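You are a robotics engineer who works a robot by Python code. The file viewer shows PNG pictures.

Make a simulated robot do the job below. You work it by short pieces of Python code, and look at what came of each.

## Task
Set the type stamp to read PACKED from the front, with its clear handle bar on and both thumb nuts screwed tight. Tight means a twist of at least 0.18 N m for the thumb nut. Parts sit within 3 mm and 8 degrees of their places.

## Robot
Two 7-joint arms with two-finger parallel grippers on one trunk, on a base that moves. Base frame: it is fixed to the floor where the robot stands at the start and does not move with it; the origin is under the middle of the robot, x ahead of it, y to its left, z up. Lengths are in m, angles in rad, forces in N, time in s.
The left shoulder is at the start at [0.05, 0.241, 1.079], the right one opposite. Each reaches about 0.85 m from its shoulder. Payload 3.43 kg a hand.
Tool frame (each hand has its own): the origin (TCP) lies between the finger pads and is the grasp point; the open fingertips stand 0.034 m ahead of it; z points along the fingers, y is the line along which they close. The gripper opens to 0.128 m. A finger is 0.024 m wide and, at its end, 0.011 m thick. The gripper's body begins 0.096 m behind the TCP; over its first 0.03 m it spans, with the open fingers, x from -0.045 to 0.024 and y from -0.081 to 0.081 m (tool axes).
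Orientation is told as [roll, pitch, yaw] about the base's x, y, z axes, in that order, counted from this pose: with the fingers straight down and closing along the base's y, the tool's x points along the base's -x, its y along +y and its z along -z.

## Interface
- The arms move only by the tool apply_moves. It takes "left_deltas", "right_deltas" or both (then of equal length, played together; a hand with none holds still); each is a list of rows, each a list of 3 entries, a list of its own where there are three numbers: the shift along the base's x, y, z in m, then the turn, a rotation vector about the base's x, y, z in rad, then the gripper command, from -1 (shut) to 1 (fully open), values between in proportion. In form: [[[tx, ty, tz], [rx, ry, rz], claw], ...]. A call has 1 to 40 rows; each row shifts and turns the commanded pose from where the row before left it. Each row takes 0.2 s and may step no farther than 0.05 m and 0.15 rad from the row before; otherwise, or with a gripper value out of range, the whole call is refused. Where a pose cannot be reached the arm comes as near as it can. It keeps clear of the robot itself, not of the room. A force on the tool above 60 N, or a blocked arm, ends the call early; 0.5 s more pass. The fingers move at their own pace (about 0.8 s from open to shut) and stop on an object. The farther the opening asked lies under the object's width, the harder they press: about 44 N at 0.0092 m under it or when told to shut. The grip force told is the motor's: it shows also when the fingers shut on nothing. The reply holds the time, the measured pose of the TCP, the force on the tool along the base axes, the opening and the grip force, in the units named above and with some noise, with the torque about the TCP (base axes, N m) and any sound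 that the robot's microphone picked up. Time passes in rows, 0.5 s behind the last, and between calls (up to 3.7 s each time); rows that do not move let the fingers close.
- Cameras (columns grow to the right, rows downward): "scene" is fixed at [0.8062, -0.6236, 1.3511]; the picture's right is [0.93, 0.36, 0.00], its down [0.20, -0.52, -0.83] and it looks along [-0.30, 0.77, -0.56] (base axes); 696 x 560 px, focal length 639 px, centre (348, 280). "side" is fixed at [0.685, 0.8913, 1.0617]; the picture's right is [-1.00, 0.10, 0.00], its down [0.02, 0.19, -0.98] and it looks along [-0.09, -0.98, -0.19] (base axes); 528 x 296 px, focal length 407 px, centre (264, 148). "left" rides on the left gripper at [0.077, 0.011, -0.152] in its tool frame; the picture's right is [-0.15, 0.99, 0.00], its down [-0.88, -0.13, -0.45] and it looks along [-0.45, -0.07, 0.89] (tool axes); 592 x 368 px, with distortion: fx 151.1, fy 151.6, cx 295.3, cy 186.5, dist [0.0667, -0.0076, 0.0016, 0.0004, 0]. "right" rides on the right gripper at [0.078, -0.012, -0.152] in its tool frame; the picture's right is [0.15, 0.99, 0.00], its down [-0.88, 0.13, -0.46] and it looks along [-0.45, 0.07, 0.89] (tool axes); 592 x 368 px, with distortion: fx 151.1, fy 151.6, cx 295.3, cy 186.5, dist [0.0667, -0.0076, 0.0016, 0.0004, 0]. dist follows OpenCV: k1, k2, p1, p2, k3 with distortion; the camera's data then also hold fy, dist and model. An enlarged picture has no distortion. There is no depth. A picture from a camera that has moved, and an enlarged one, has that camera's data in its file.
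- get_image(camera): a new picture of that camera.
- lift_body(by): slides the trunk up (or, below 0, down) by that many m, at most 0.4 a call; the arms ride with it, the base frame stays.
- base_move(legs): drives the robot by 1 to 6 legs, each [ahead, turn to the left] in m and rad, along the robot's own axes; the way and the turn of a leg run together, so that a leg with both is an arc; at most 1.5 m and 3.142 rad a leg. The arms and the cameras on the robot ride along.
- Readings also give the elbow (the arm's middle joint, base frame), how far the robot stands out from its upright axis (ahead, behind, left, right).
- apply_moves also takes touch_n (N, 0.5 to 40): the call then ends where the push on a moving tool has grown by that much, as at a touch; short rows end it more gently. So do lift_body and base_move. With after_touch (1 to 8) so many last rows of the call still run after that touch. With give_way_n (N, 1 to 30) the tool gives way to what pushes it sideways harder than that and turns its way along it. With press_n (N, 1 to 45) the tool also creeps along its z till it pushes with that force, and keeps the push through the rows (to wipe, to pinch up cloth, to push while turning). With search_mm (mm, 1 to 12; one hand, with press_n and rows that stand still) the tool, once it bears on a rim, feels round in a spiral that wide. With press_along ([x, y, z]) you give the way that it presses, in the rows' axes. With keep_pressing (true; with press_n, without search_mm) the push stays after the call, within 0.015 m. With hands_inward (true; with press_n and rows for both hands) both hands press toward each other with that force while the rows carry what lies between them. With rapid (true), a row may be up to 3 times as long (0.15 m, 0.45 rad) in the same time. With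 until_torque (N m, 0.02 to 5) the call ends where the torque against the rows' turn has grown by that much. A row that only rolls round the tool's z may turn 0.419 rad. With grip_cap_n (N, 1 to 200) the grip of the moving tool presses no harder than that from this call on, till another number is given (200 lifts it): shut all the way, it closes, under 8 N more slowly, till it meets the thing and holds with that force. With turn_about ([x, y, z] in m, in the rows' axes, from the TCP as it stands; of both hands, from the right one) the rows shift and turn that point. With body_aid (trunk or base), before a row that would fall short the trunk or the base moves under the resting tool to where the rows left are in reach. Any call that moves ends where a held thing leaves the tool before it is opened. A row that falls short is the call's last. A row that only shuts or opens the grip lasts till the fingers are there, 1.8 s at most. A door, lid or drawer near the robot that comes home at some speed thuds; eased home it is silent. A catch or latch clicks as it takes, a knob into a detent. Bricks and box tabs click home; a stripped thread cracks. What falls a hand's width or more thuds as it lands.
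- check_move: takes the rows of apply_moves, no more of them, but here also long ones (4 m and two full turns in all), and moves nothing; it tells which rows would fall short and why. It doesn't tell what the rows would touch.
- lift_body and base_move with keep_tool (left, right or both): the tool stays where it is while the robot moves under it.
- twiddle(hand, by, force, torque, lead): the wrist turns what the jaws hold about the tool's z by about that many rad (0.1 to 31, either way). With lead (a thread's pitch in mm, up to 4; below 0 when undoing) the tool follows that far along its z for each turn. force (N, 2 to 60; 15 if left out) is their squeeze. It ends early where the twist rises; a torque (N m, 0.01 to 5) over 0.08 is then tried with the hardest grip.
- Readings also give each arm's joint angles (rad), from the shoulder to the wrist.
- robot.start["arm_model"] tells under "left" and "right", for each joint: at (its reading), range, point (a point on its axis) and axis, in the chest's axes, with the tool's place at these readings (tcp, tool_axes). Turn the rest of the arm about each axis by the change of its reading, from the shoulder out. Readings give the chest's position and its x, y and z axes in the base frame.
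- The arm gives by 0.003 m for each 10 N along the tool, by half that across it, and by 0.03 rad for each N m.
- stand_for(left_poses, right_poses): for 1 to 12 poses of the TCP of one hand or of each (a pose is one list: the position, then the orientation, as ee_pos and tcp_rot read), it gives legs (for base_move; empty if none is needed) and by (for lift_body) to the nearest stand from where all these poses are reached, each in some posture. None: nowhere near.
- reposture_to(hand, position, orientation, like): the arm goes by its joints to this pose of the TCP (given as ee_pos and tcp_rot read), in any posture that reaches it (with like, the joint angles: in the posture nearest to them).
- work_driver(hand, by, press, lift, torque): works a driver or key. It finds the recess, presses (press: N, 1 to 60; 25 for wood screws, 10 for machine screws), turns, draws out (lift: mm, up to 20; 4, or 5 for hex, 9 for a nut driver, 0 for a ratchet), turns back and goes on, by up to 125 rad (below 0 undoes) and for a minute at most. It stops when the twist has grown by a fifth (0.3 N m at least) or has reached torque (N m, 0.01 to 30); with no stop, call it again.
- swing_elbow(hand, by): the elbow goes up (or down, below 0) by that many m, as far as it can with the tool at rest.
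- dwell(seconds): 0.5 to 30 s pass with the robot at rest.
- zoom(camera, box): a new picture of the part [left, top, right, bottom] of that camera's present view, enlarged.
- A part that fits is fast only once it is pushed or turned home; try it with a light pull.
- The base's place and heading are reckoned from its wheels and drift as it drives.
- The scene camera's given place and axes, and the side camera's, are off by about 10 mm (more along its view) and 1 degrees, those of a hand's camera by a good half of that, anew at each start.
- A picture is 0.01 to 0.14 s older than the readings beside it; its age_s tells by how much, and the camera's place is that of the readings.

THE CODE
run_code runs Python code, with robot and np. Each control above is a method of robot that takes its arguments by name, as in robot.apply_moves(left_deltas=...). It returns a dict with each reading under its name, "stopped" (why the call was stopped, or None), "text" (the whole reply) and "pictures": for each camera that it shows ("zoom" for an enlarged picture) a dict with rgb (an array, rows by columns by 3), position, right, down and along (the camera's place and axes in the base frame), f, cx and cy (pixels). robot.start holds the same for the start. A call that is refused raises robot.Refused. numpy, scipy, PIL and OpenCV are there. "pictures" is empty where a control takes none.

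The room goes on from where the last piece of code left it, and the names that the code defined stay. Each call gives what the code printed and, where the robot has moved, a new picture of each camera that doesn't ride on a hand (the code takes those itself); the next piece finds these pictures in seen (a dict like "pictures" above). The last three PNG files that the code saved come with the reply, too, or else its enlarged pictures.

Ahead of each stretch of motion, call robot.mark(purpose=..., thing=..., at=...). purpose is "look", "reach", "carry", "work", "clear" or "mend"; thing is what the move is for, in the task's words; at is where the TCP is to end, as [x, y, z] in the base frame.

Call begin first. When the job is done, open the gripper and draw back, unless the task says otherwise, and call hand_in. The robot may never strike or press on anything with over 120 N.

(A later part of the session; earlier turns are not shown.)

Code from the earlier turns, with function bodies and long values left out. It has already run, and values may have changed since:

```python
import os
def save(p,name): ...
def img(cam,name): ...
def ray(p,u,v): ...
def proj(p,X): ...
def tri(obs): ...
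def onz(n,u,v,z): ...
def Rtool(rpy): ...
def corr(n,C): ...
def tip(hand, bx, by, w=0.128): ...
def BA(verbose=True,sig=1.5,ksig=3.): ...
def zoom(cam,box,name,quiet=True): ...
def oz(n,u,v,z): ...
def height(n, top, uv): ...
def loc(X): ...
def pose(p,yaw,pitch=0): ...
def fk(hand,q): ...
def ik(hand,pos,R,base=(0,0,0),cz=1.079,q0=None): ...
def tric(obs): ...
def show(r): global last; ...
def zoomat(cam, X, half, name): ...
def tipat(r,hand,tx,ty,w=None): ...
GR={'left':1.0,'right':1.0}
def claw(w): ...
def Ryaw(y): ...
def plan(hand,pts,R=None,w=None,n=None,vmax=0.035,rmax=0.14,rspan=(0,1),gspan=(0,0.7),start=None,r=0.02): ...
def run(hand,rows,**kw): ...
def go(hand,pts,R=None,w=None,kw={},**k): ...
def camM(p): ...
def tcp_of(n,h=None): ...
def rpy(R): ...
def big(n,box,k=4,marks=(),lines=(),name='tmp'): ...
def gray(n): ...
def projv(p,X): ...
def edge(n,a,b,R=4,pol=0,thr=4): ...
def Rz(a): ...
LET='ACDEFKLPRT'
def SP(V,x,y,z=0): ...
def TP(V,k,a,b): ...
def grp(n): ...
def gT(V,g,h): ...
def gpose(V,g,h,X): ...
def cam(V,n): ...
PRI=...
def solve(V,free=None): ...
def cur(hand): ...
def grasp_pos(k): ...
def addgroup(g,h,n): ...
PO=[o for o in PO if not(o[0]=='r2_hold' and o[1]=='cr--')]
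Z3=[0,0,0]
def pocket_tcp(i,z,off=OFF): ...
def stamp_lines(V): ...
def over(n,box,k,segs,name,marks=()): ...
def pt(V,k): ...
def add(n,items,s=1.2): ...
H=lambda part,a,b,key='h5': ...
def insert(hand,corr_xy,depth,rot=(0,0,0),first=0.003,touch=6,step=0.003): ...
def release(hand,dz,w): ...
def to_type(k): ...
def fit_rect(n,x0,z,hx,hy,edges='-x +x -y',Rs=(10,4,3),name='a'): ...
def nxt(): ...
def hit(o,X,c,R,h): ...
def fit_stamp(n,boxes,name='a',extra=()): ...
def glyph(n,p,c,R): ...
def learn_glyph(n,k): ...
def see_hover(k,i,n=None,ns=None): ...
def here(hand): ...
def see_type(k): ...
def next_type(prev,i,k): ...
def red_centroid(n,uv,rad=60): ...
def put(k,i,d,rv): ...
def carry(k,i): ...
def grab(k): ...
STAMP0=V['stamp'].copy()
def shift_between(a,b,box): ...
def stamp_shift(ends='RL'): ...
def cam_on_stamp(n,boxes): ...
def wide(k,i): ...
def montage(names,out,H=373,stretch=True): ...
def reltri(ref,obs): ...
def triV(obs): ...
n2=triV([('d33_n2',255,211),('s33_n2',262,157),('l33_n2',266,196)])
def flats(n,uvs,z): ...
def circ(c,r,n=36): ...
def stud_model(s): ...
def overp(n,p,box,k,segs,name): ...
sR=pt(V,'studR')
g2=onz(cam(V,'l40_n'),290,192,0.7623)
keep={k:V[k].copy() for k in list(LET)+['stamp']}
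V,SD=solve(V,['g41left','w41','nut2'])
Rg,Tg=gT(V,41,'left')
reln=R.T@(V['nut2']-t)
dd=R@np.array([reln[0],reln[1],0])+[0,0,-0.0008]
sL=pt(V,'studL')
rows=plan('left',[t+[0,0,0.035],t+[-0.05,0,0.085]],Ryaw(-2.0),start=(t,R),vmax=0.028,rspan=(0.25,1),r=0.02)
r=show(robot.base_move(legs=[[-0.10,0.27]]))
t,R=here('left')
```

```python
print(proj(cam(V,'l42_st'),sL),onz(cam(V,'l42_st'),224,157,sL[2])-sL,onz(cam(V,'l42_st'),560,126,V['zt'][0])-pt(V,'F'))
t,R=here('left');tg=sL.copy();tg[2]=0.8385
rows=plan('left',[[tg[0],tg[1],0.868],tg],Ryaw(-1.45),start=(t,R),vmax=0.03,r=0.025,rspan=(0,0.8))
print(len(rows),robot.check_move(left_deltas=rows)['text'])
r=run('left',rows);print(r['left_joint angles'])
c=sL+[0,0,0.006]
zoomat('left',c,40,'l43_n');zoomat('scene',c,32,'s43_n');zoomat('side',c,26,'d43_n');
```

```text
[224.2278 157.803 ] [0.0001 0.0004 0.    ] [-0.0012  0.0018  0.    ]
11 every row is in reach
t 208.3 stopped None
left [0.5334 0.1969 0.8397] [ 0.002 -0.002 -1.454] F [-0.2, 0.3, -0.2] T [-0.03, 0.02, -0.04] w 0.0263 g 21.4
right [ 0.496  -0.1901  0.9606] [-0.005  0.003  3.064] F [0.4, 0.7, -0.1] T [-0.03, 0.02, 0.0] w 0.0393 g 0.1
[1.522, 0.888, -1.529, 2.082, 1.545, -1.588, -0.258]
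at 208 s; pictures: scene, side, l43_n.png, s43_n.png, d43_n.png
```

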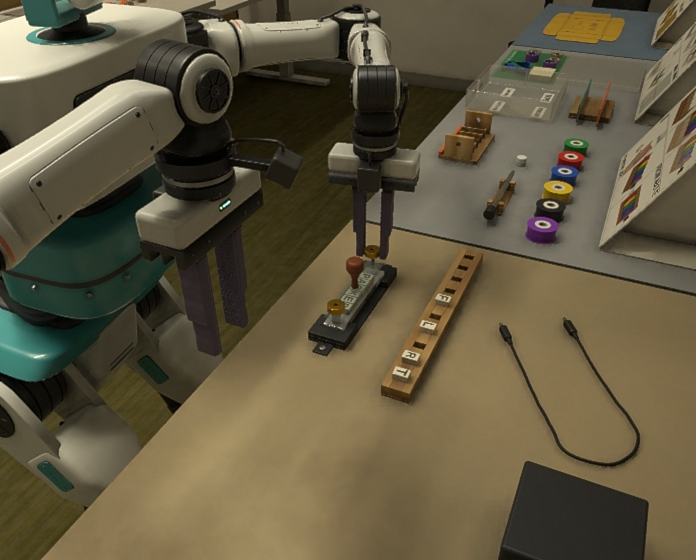

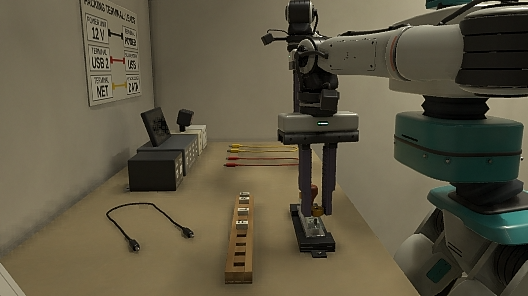

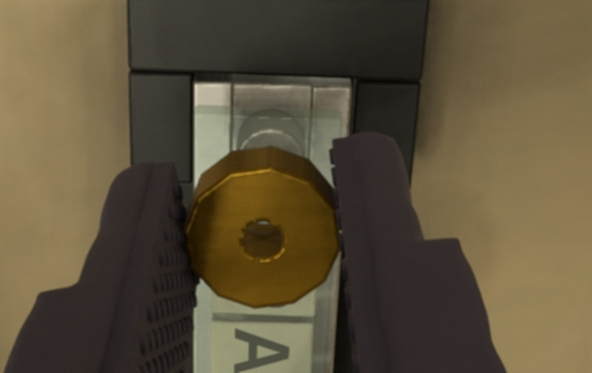

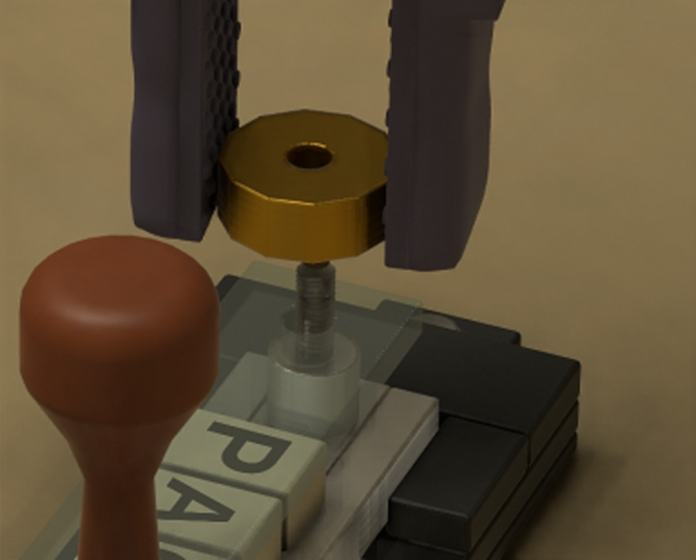

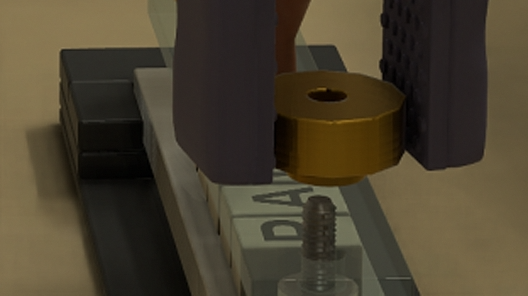

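```python
overp('l43_n',cam(V,'l43_n'),(100,30,440,330),3,stud_model(1),'a');overp('s43_n',cam(V,'s43_n'),(180,90,480,460),3,stud_model(1),'b');overp('d43_n',cam(V,'d43_n'),(230,50,440,296),4,stud_model(1),'c')
```

```text
at 208 s; pictures: a.png, b.png, c.png
```

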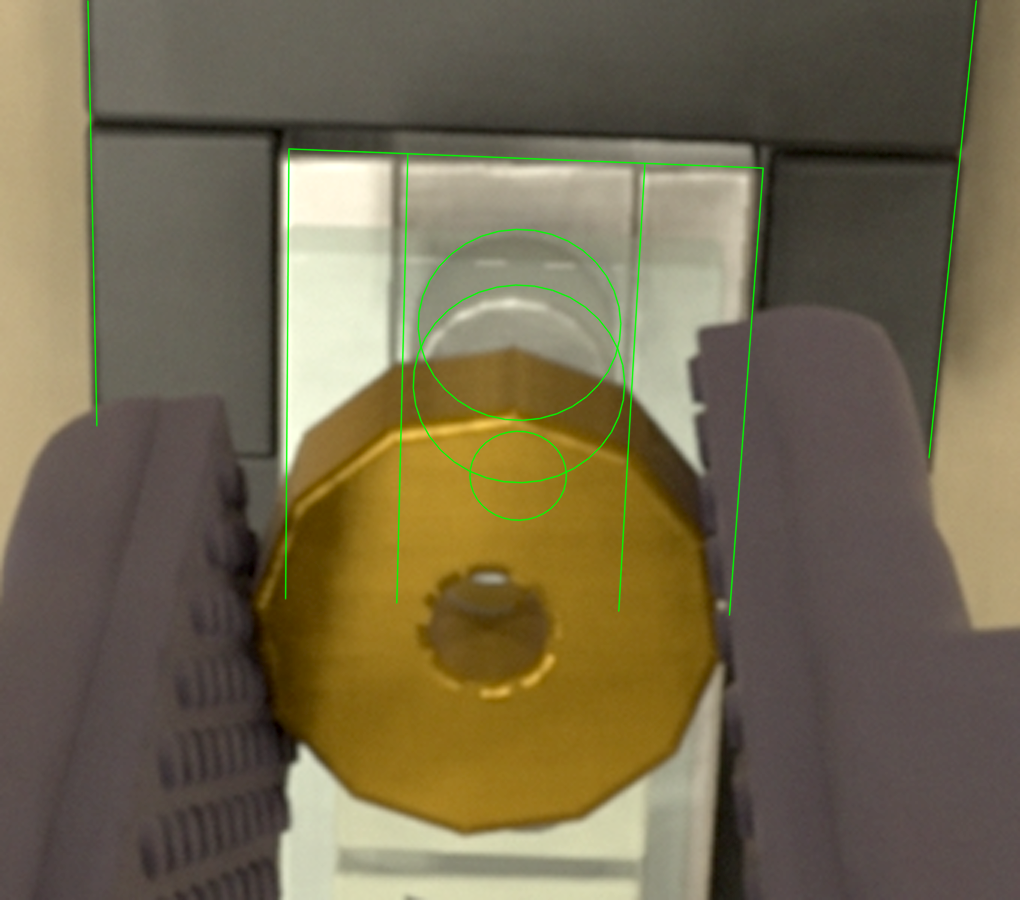

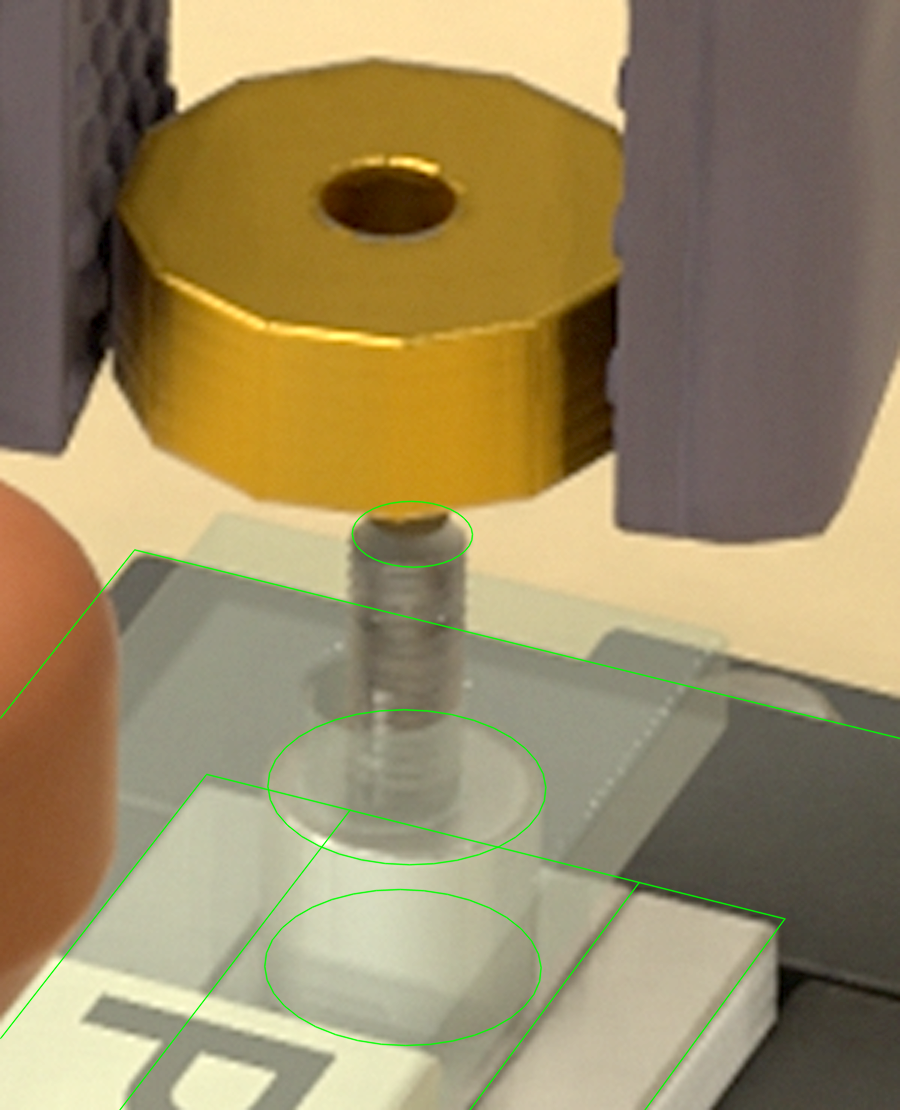

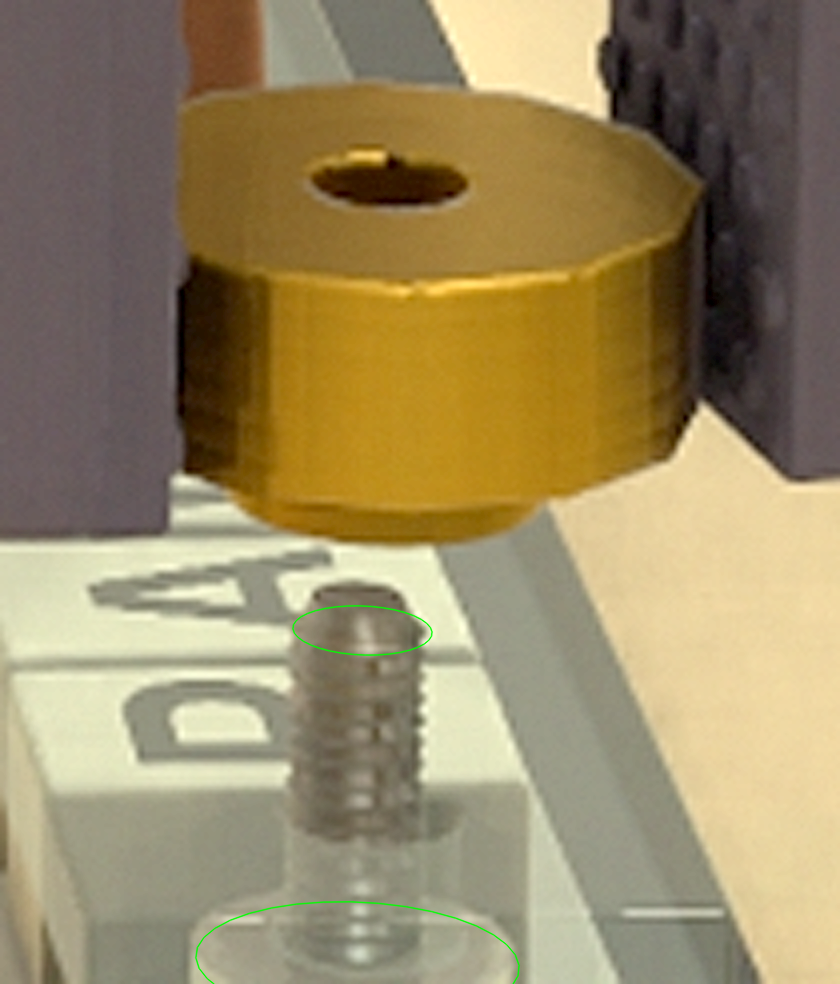

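```python
dn=reltri(sL,[('l43_n',proj(cam(V,'l43_n'),sL)+[-2.6,1.7],(263.3,240)),('s43_n',proj(cam(V,'s43_n'),sL)+[-1,0.3],(309.7,156.7)),('d43_n',proj(cam(V,'d43_n'),sL)+[-1.2,-1],(327,95.3))])
t,R=tcp_of('l43_n');p=cam(V,'l43_n');o,d_=ray(p,263.3,240);o=R.T@(o-t);d_=R.T@d_
for zz in(0.023,0.024,0.025):print('nut in tool if z',zz,(o+d_*(zz-o[2])/d_[2])*1000)
print(t,rpy(R))
```

```text
offset mm [-1.14 -0.68 18.84] res [0.1, 0.04, 0.07] cam shifts [array([ 0.5,  0.3, -0.1]), array([0.1, 0.1, 0. ]), array([-0.2,  0.1, -0.2])]
nut in tool if z 0.023 [-0.4265  0.1681 23.    ]
nut in tool if z 0.024 [-0.8997  0.0835 24.    ]
nut in tool if z 0.025 [-1.3729 -0.001  25.    ]
[0.5323 0.1978 0.8392] [ 0.0009 -0.0027 -1.4539]
at 208 s; pictures: none, as the robot has not moved
```

```python
g=GR['left'];rows=[[[-dn[0],-dn[1],-0.0015],Z3,g]]+[[[0,0,-0.0012],Z3,g]]*8
r=run('left',rows,touch_n=3);print([l for l in r['text'].split('\n') if 'allow' in l or 'stop' in l or 'sound' in l])
c=sL+[0,0,0.003]
zoomat('left',c,40,'l44_n');zoomat('scene',c,32,'s44_n');zoomat('side',c,26,'d44_n');
```

```text
t 211.0 stopped stopped in row 9 (left hand): the force on the tool changed by as much as was asked; the commanded pose now lies on the row's line, as far along as the tool got
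left [0.5344 0.1984 0.8292] [ 0.002 -0.002 -1.454] F [-0.5, 0.2, 1.3] T [0.04, 0.0, -0.01] w 0.0263 g 21.1
right [ 0.496  -0.1901  0.9604] [-0.005  0.003  3.064] F [-0.5, -0.4, 0.0] T [-0.01, 0.01, -0.02] w 0.0393 g 0.0
["left joints allow a turn about the tool's z of: [2.618, -3.142]", "stopped in row 9 (left hand): the force on the tool changed by as much as was asked; the commanded pose now lies on the row's line, as far along as the tool got"]
at 211 s; pictures: scene, side, l44_n.png, s44_n.png, d44_n.png
```

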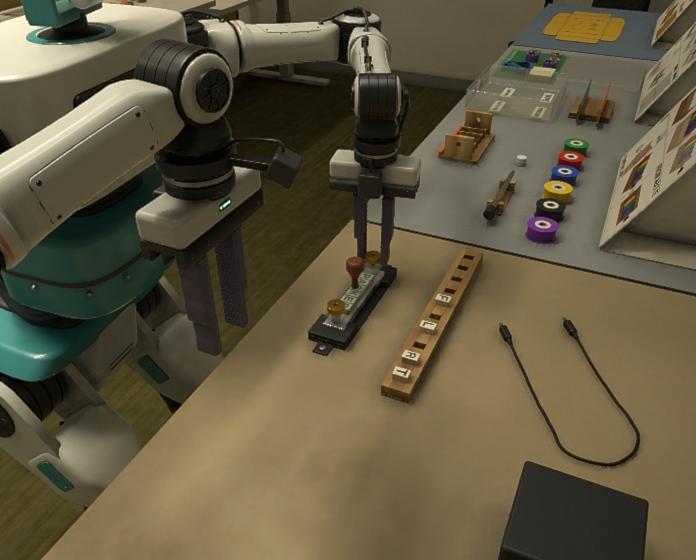

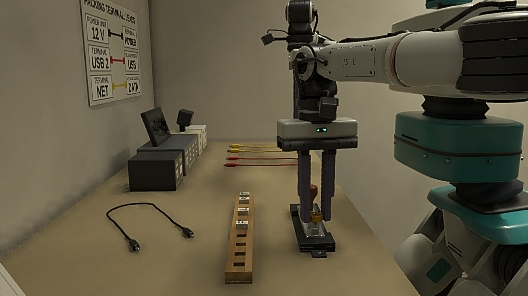

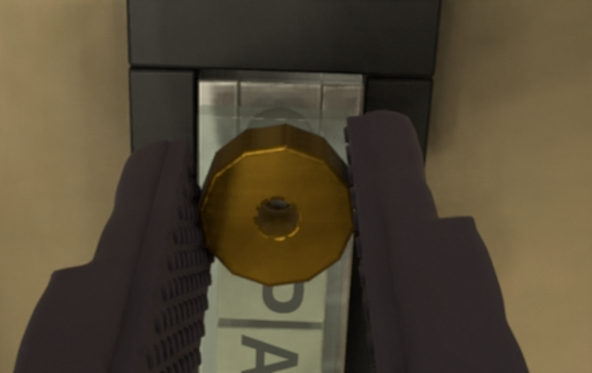

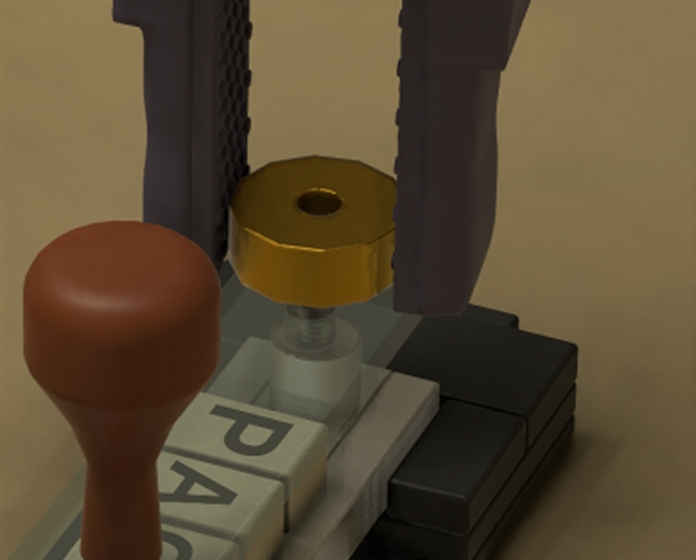

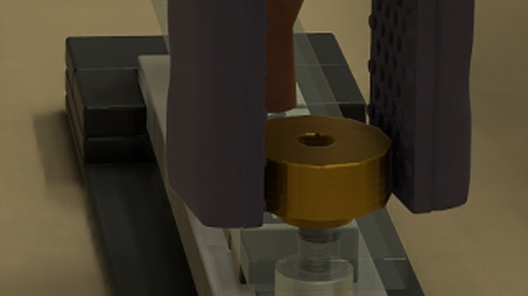

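```python
robot.mark(purpose='work',thing='thumb nut',at=[float(sL[0]),float(sL[1]),0.825])
t,R=here('left');ta=(R@np.array([-0.00105,0,0])).tolist();ta[2]=0.0
try:
    r=run('left',[[Z3,[0,0,-0.34],-1.0]]*7,press_n=4,until_torque=0.25,grip_cap_n=200,turn_about=ta)
except robot.Refused as e:
    print('refused',e)
    r=run('left',[[Z3,[0,0,-0.148],-1.0]]*16,press_n=4,until_torque=0.25,grip_cap_n=200,turn_about=ta)
print(r['left_joint angles'],r['text'][-200:])
zoomat('left',c,40,'l45_n');zoomat('scene',c,32,'s45_n');zoomat('side',c,26,'d45_n');
```

```text
t 212.8 stopped None
left [0.5363 0.1963 0.8291] [ 0.001 -0.003  2.447] F [-1.3, 2.7, 1.5] T [0.01, 0.0, 0.03] w 0.0257 g 42.7
right [ 0.4958 -0.1899  0.9605] [-0.005  0.003  3.064] F [-1.0, 0.7, -0.6] T [0.0, 0.01, 0.0] w 0.0393 g 0.0
[1.47, 0.876, -1.506, 2.063, 1.51, -1.592, -2.646] , heading: [0.1427, -0.0021, -0.0]
stands out: [0.469, 0.28, 0.527, 0.529]
chest position: [0.1424, 0.0025, 1.0807]
chest axes: [[1.0, -0.0039, 0.0003], [0.0039, 1.0, -0.0002], [-0.0003, 0.0002, 1.0]]
at 213 s; pictures: scene, side, l45_n.png, s45_n.png, d45_n.png
```

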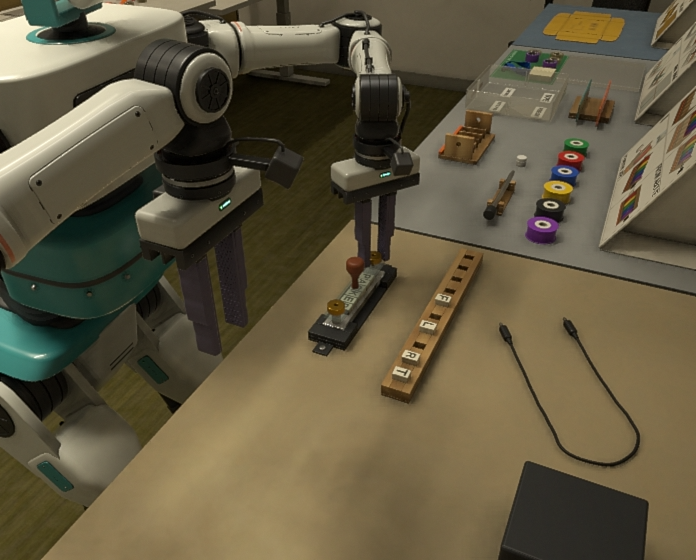

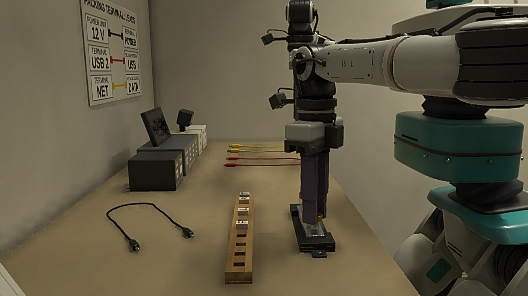

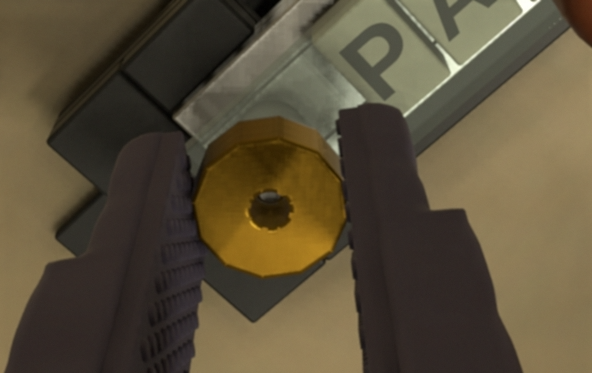

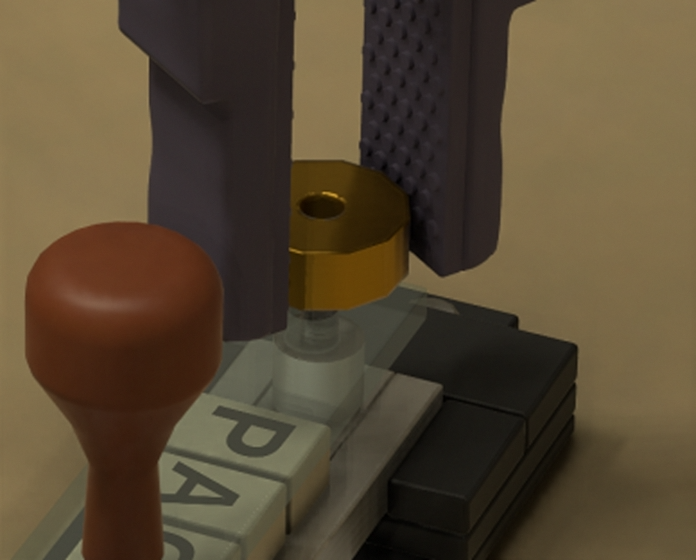

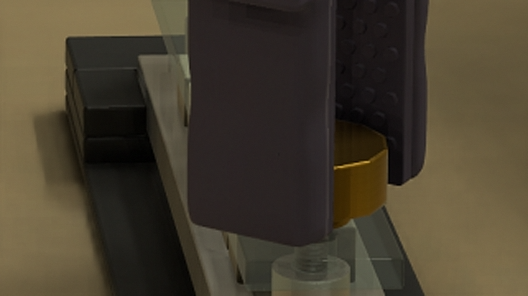

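```python
g=claw(0.035)
r=run('left',[[Z3,Z3,g],[[-0.0010,0.00105,-0.0012],Z3,g]])
r=show(robot.twiddle(hand='left',by=31,force=15,torque=0.3,lead=1.0));print(r['text'][-160:])
zoomat('left',c,40,'l46_n');zoomat('scene',c,32,'s46_n');zoomat('side',c,26,'d46_n');
```

```text
t 214.4 stopped None
left [0.5355 0.1957 0.8248] [ 0.001 -0.004  2.456] F [0.0, -0.6, 0.2] T [0.01, -0.01, -0.03] w 0.0349 g 0.1
right [ 0.4961 -0.19    0.9604] [-0.005  0.003  3.064] F [-0.8, 0.2, 0.1] T [0.0, 0.0, -0.03] w 0.0393 g 0.1
t 283.4 stopped None
left [0.5355 0.1982 0.8234] [ 0.004 -0.011  2.435] F [0.2, 0.4, 0.3] T [0.02, -0.04, 0.01] w 0.0413 g 0.1
right [ 0.496  -0.1901  0.9604] [-0.005  0.003  3.064] F [0.0, 0.8, 0.7] T [-0.01, -0.02, 0.0] w 0.0393 g 0.0
, 0.524, 0.529]
chest position: [0.1426, 0.0023, 1.0807]
chest axes: [[1.0, -0.0039, 0.0], [0.0039, 1.0, 0.0], [0.0, 0.0, 1.0]]
fingers rolled: 18.85
strokes: 7
at 283 s; pictures: scene, side, l46_n.png, s46_n.png, d46_n.png
```

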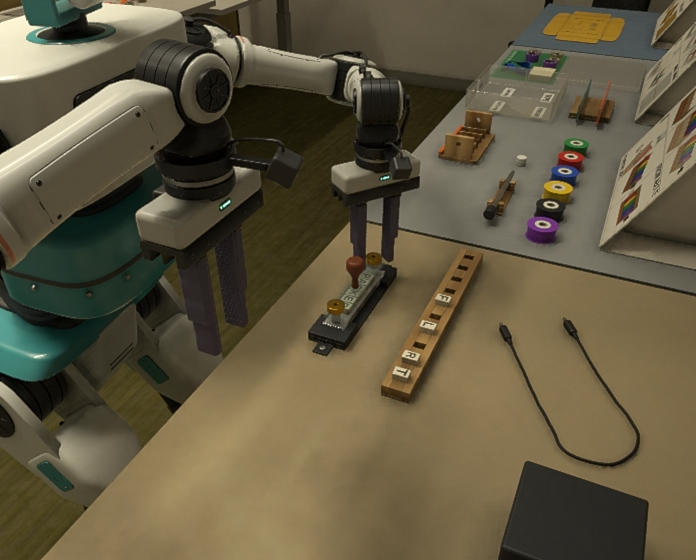

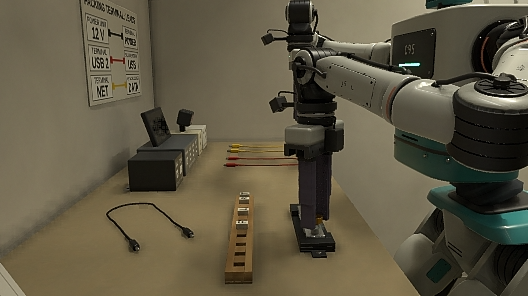

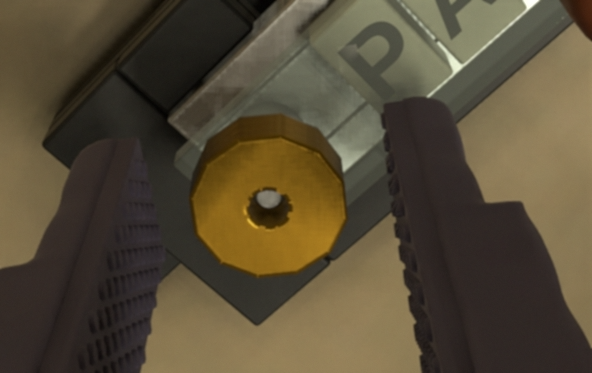

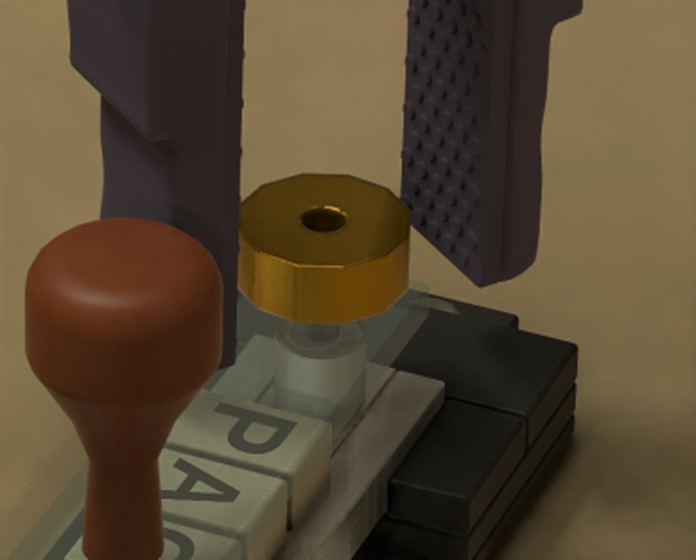

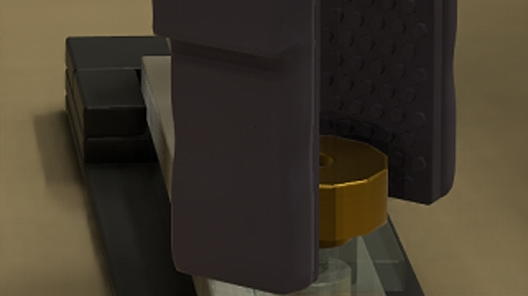

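```python
zoom('scene',[295,245,415,365],'s_now');zoomat('right',SP(V,0,0,0.01),60,'r47_st');zoomat('side',SP(V,0,0.05,0.0),40,'d47_st')
print(shift_between('s_hold','s_now',(195,360,300,400)))
print(shift_between('s45_n','s46_n',(20,215,150,400)),shift_between('s45_n','s46_n',(380,365,450,440)),shift_between('s45_n','s46_n',(480,330,590,450)))
```

```text
(array([-0.8524, -0.8308]), np.float32(0.8811324))
(array([-0.0831, -3.5944]), np.float32(0.95559925)) (array([ 2.4468, -2.9072]), np.float32(0.9793205)) (array([ 0.0825, -0.1335]), np.float32(0.98555493))
at 283 s; pictures: s_now.png, r47_st.png, d47_st.png
```

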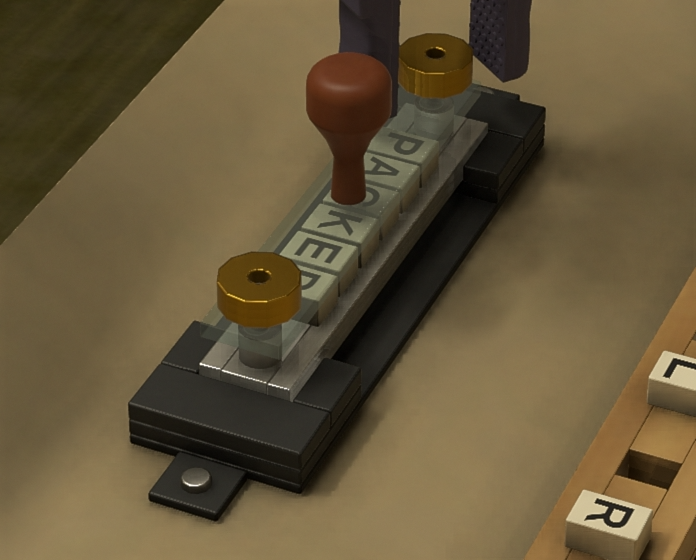

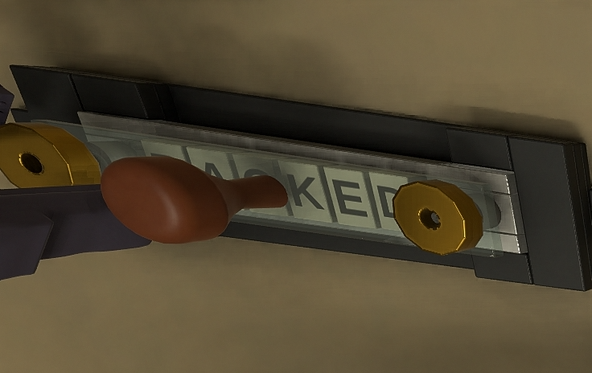

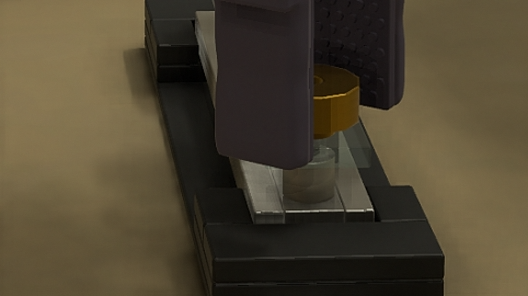

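```python
r=show(robot.twiddle(hand='left',by=12,force=15,torque=0.3,lead=1.0));print(r['text'][-160:])
zoomat('left',c,40,'l48_n');zoomat('scene',c,32,'s48_n');zoomat('side',c,26,'d48_n');
```

```text
t 338.1 stopped the twist at the wrist rose to the torque asked for
left [0.5347 0.1978 0.8214] [-0.003  0.001 -2.323] F [0.0, 0.1, 0.5] T [-0.02, -0.01, 0.03] w 0.0408 g 0.2
right [ 0.496  -0.1901  0.9604] [-0.005  0.003  3.064] F [0.1, 0.3, -0.1] T [0.02, 0.01, -0.06] w 0.0393 g 0.0
t axes: [[1.0, -0.0039, 0.0], [0.0039, 1.0, 0.0], [0.0, 0.0, 1.0]]
fingers rolled: 7.557
strokes: 6
stopped: the twist at the wrist rose to the torque asked for
at 338 s; pictures: scene, side, l48_n.png, s48_n.png, d48_n.png
```

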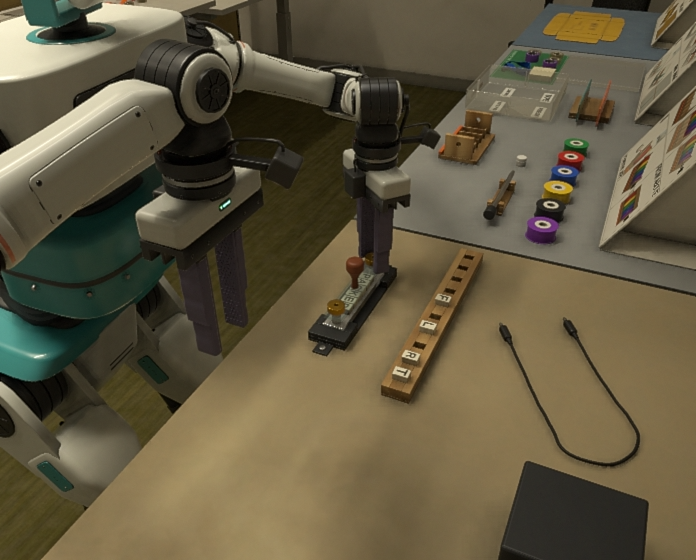

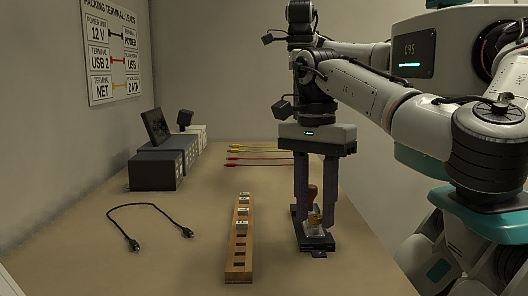

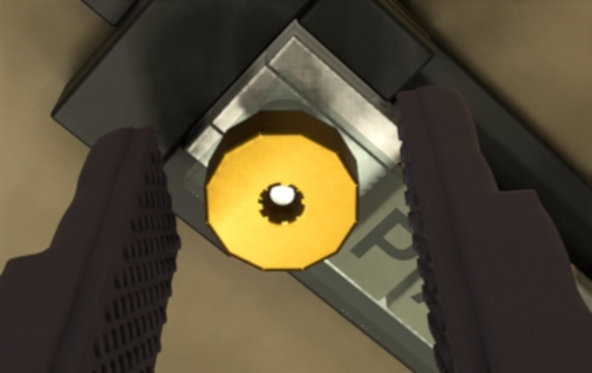

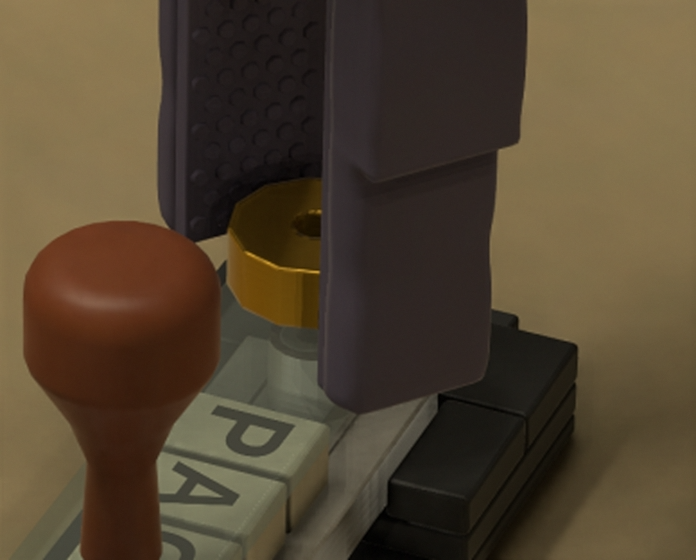

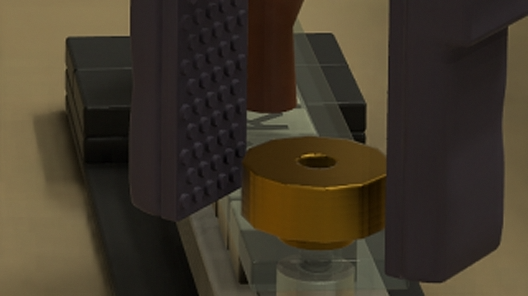

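```python
zoomat('scene',sR+[0,0,0.003],32,'s48_R');os.remove('s48_R.png')
nL=triV([('s48_n',318,223),('d48_n',317,160)])
print('nut L z by side cam',height_ if False else (lambda o,d:(o+d*(sL[1]-o[1])/d[1])[2])(*ray(cam(V,'d48_n'),317,160)))
print('nut R z',(lambda o,d:(o+d*(sR[1]-o[1])/d[1])[2])(*ray(cam(V,'s_now'),259,275)),'bar top',V['stamp'][2]+0.011+0.006)
t,R=here('left');p=cam(V,'d48_n')
print(t,[(proj(p,t+R@[a*.0116,b*.0216,.034]).round(0)) for a in(1,-1) for b in(1,-1)])
big('d48_n',(230,120,440,296),5,name='a')
```

```text
[0.5343 0.1968 0.8   ] [0.06, 0.06]
nut L z by side cam 0.8002200290548429
nut R z 0.8000161367189788 bar top 0.785182178634597
[0.5357 0.1975 0.8215] [array([173., 222.]), array([383., 275.]), array([241., 185.]), array([448., 235.])]
at 338 s; pictures: a.png
```

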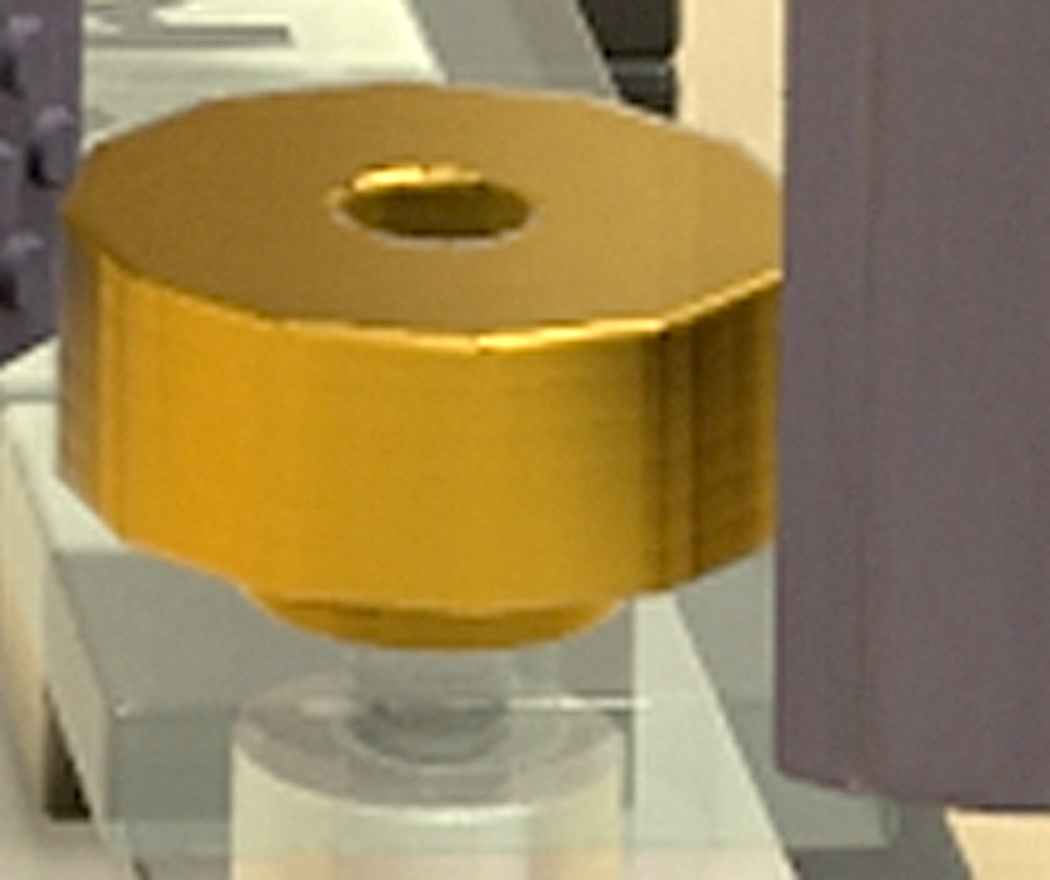

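```python
GR['left']=claw(0.0408)
t,R=here('left');pk=[0.50,0.30,0.97]
rl=plan('left',[t+[0,0,0.07],pk],None,0.128,start=(t,R),vmax=0.032,r=0.03,gspan=(0.55,0.56))
rr_=[[Z3,Z3,claw(0.0393) if a[2]<0.9 else 1.0] for a in rl]
print(len(rl),robot.check_move(left_deltas=rl,right_deltas=rr_)['text'])
robot.mark(purpose='clear',thing='thumb nut',at=pk)
r=show(robot.apply_moves(left_deltas=rl,right_deltas=rr_))
zoom('scene',[295,245,415,365],'s_end');zoomat('side',SP(V,0,0.0,0.025),50,'d_end');zoomat('left',SP(V,0,0,0.01),60,'l50_end');
```

```text
9 every row is in reach
t 340.5 stopped None
left [0.5008 0.2983 0.9702] [ 0.004  0.001 -2.322] F [0.8, 0.3, 0.7] T [-0.01, -0.01, 0.01] w 0.1276 g 0.0
right [ 0.4961 -0.1902  0.9602] [-0.008  0.002  3.064] F [0.3, 0.1, -0.5] T [0.02, -0.04, 0.0] w 0.1279 g 0.0
at 341 s; pictures: scene, side, s_end.png, d_end.png, l50_end.png
```

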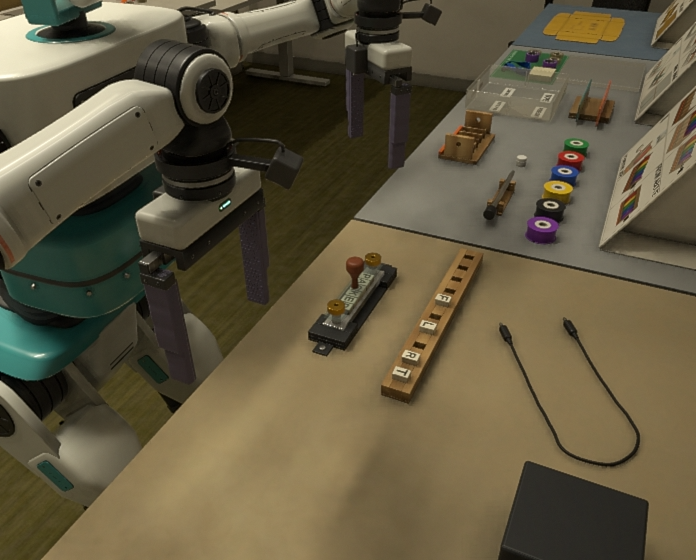

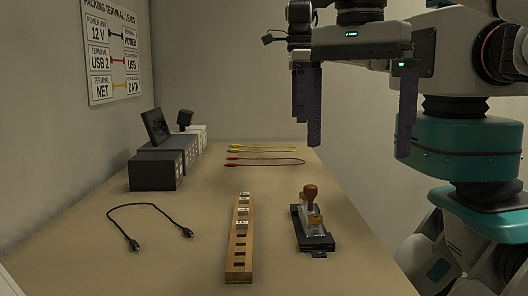

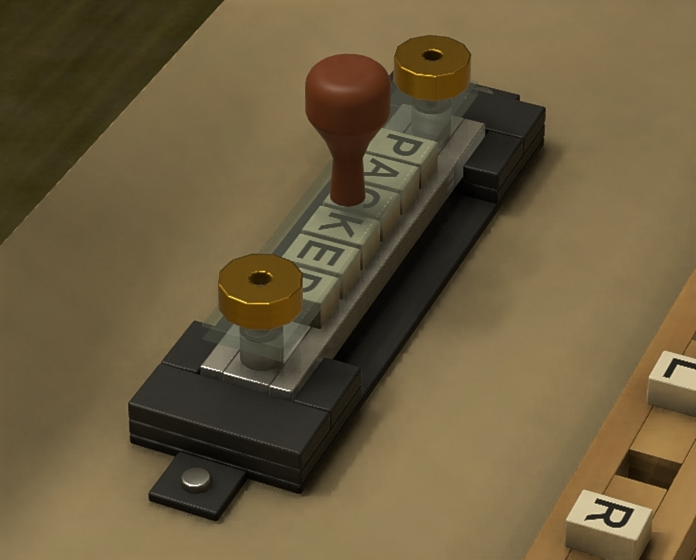

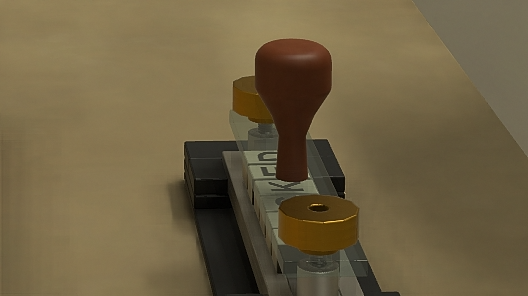

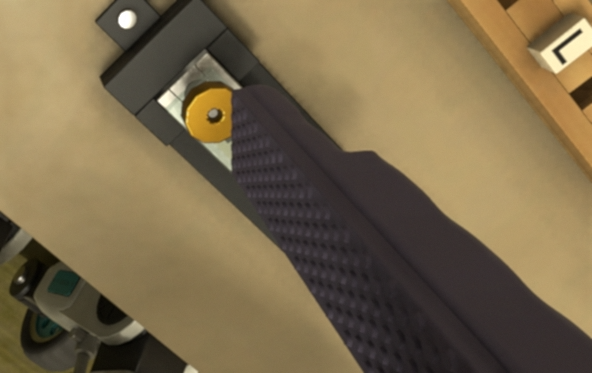

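Request:
hand_in()

```text
Handed in.
```

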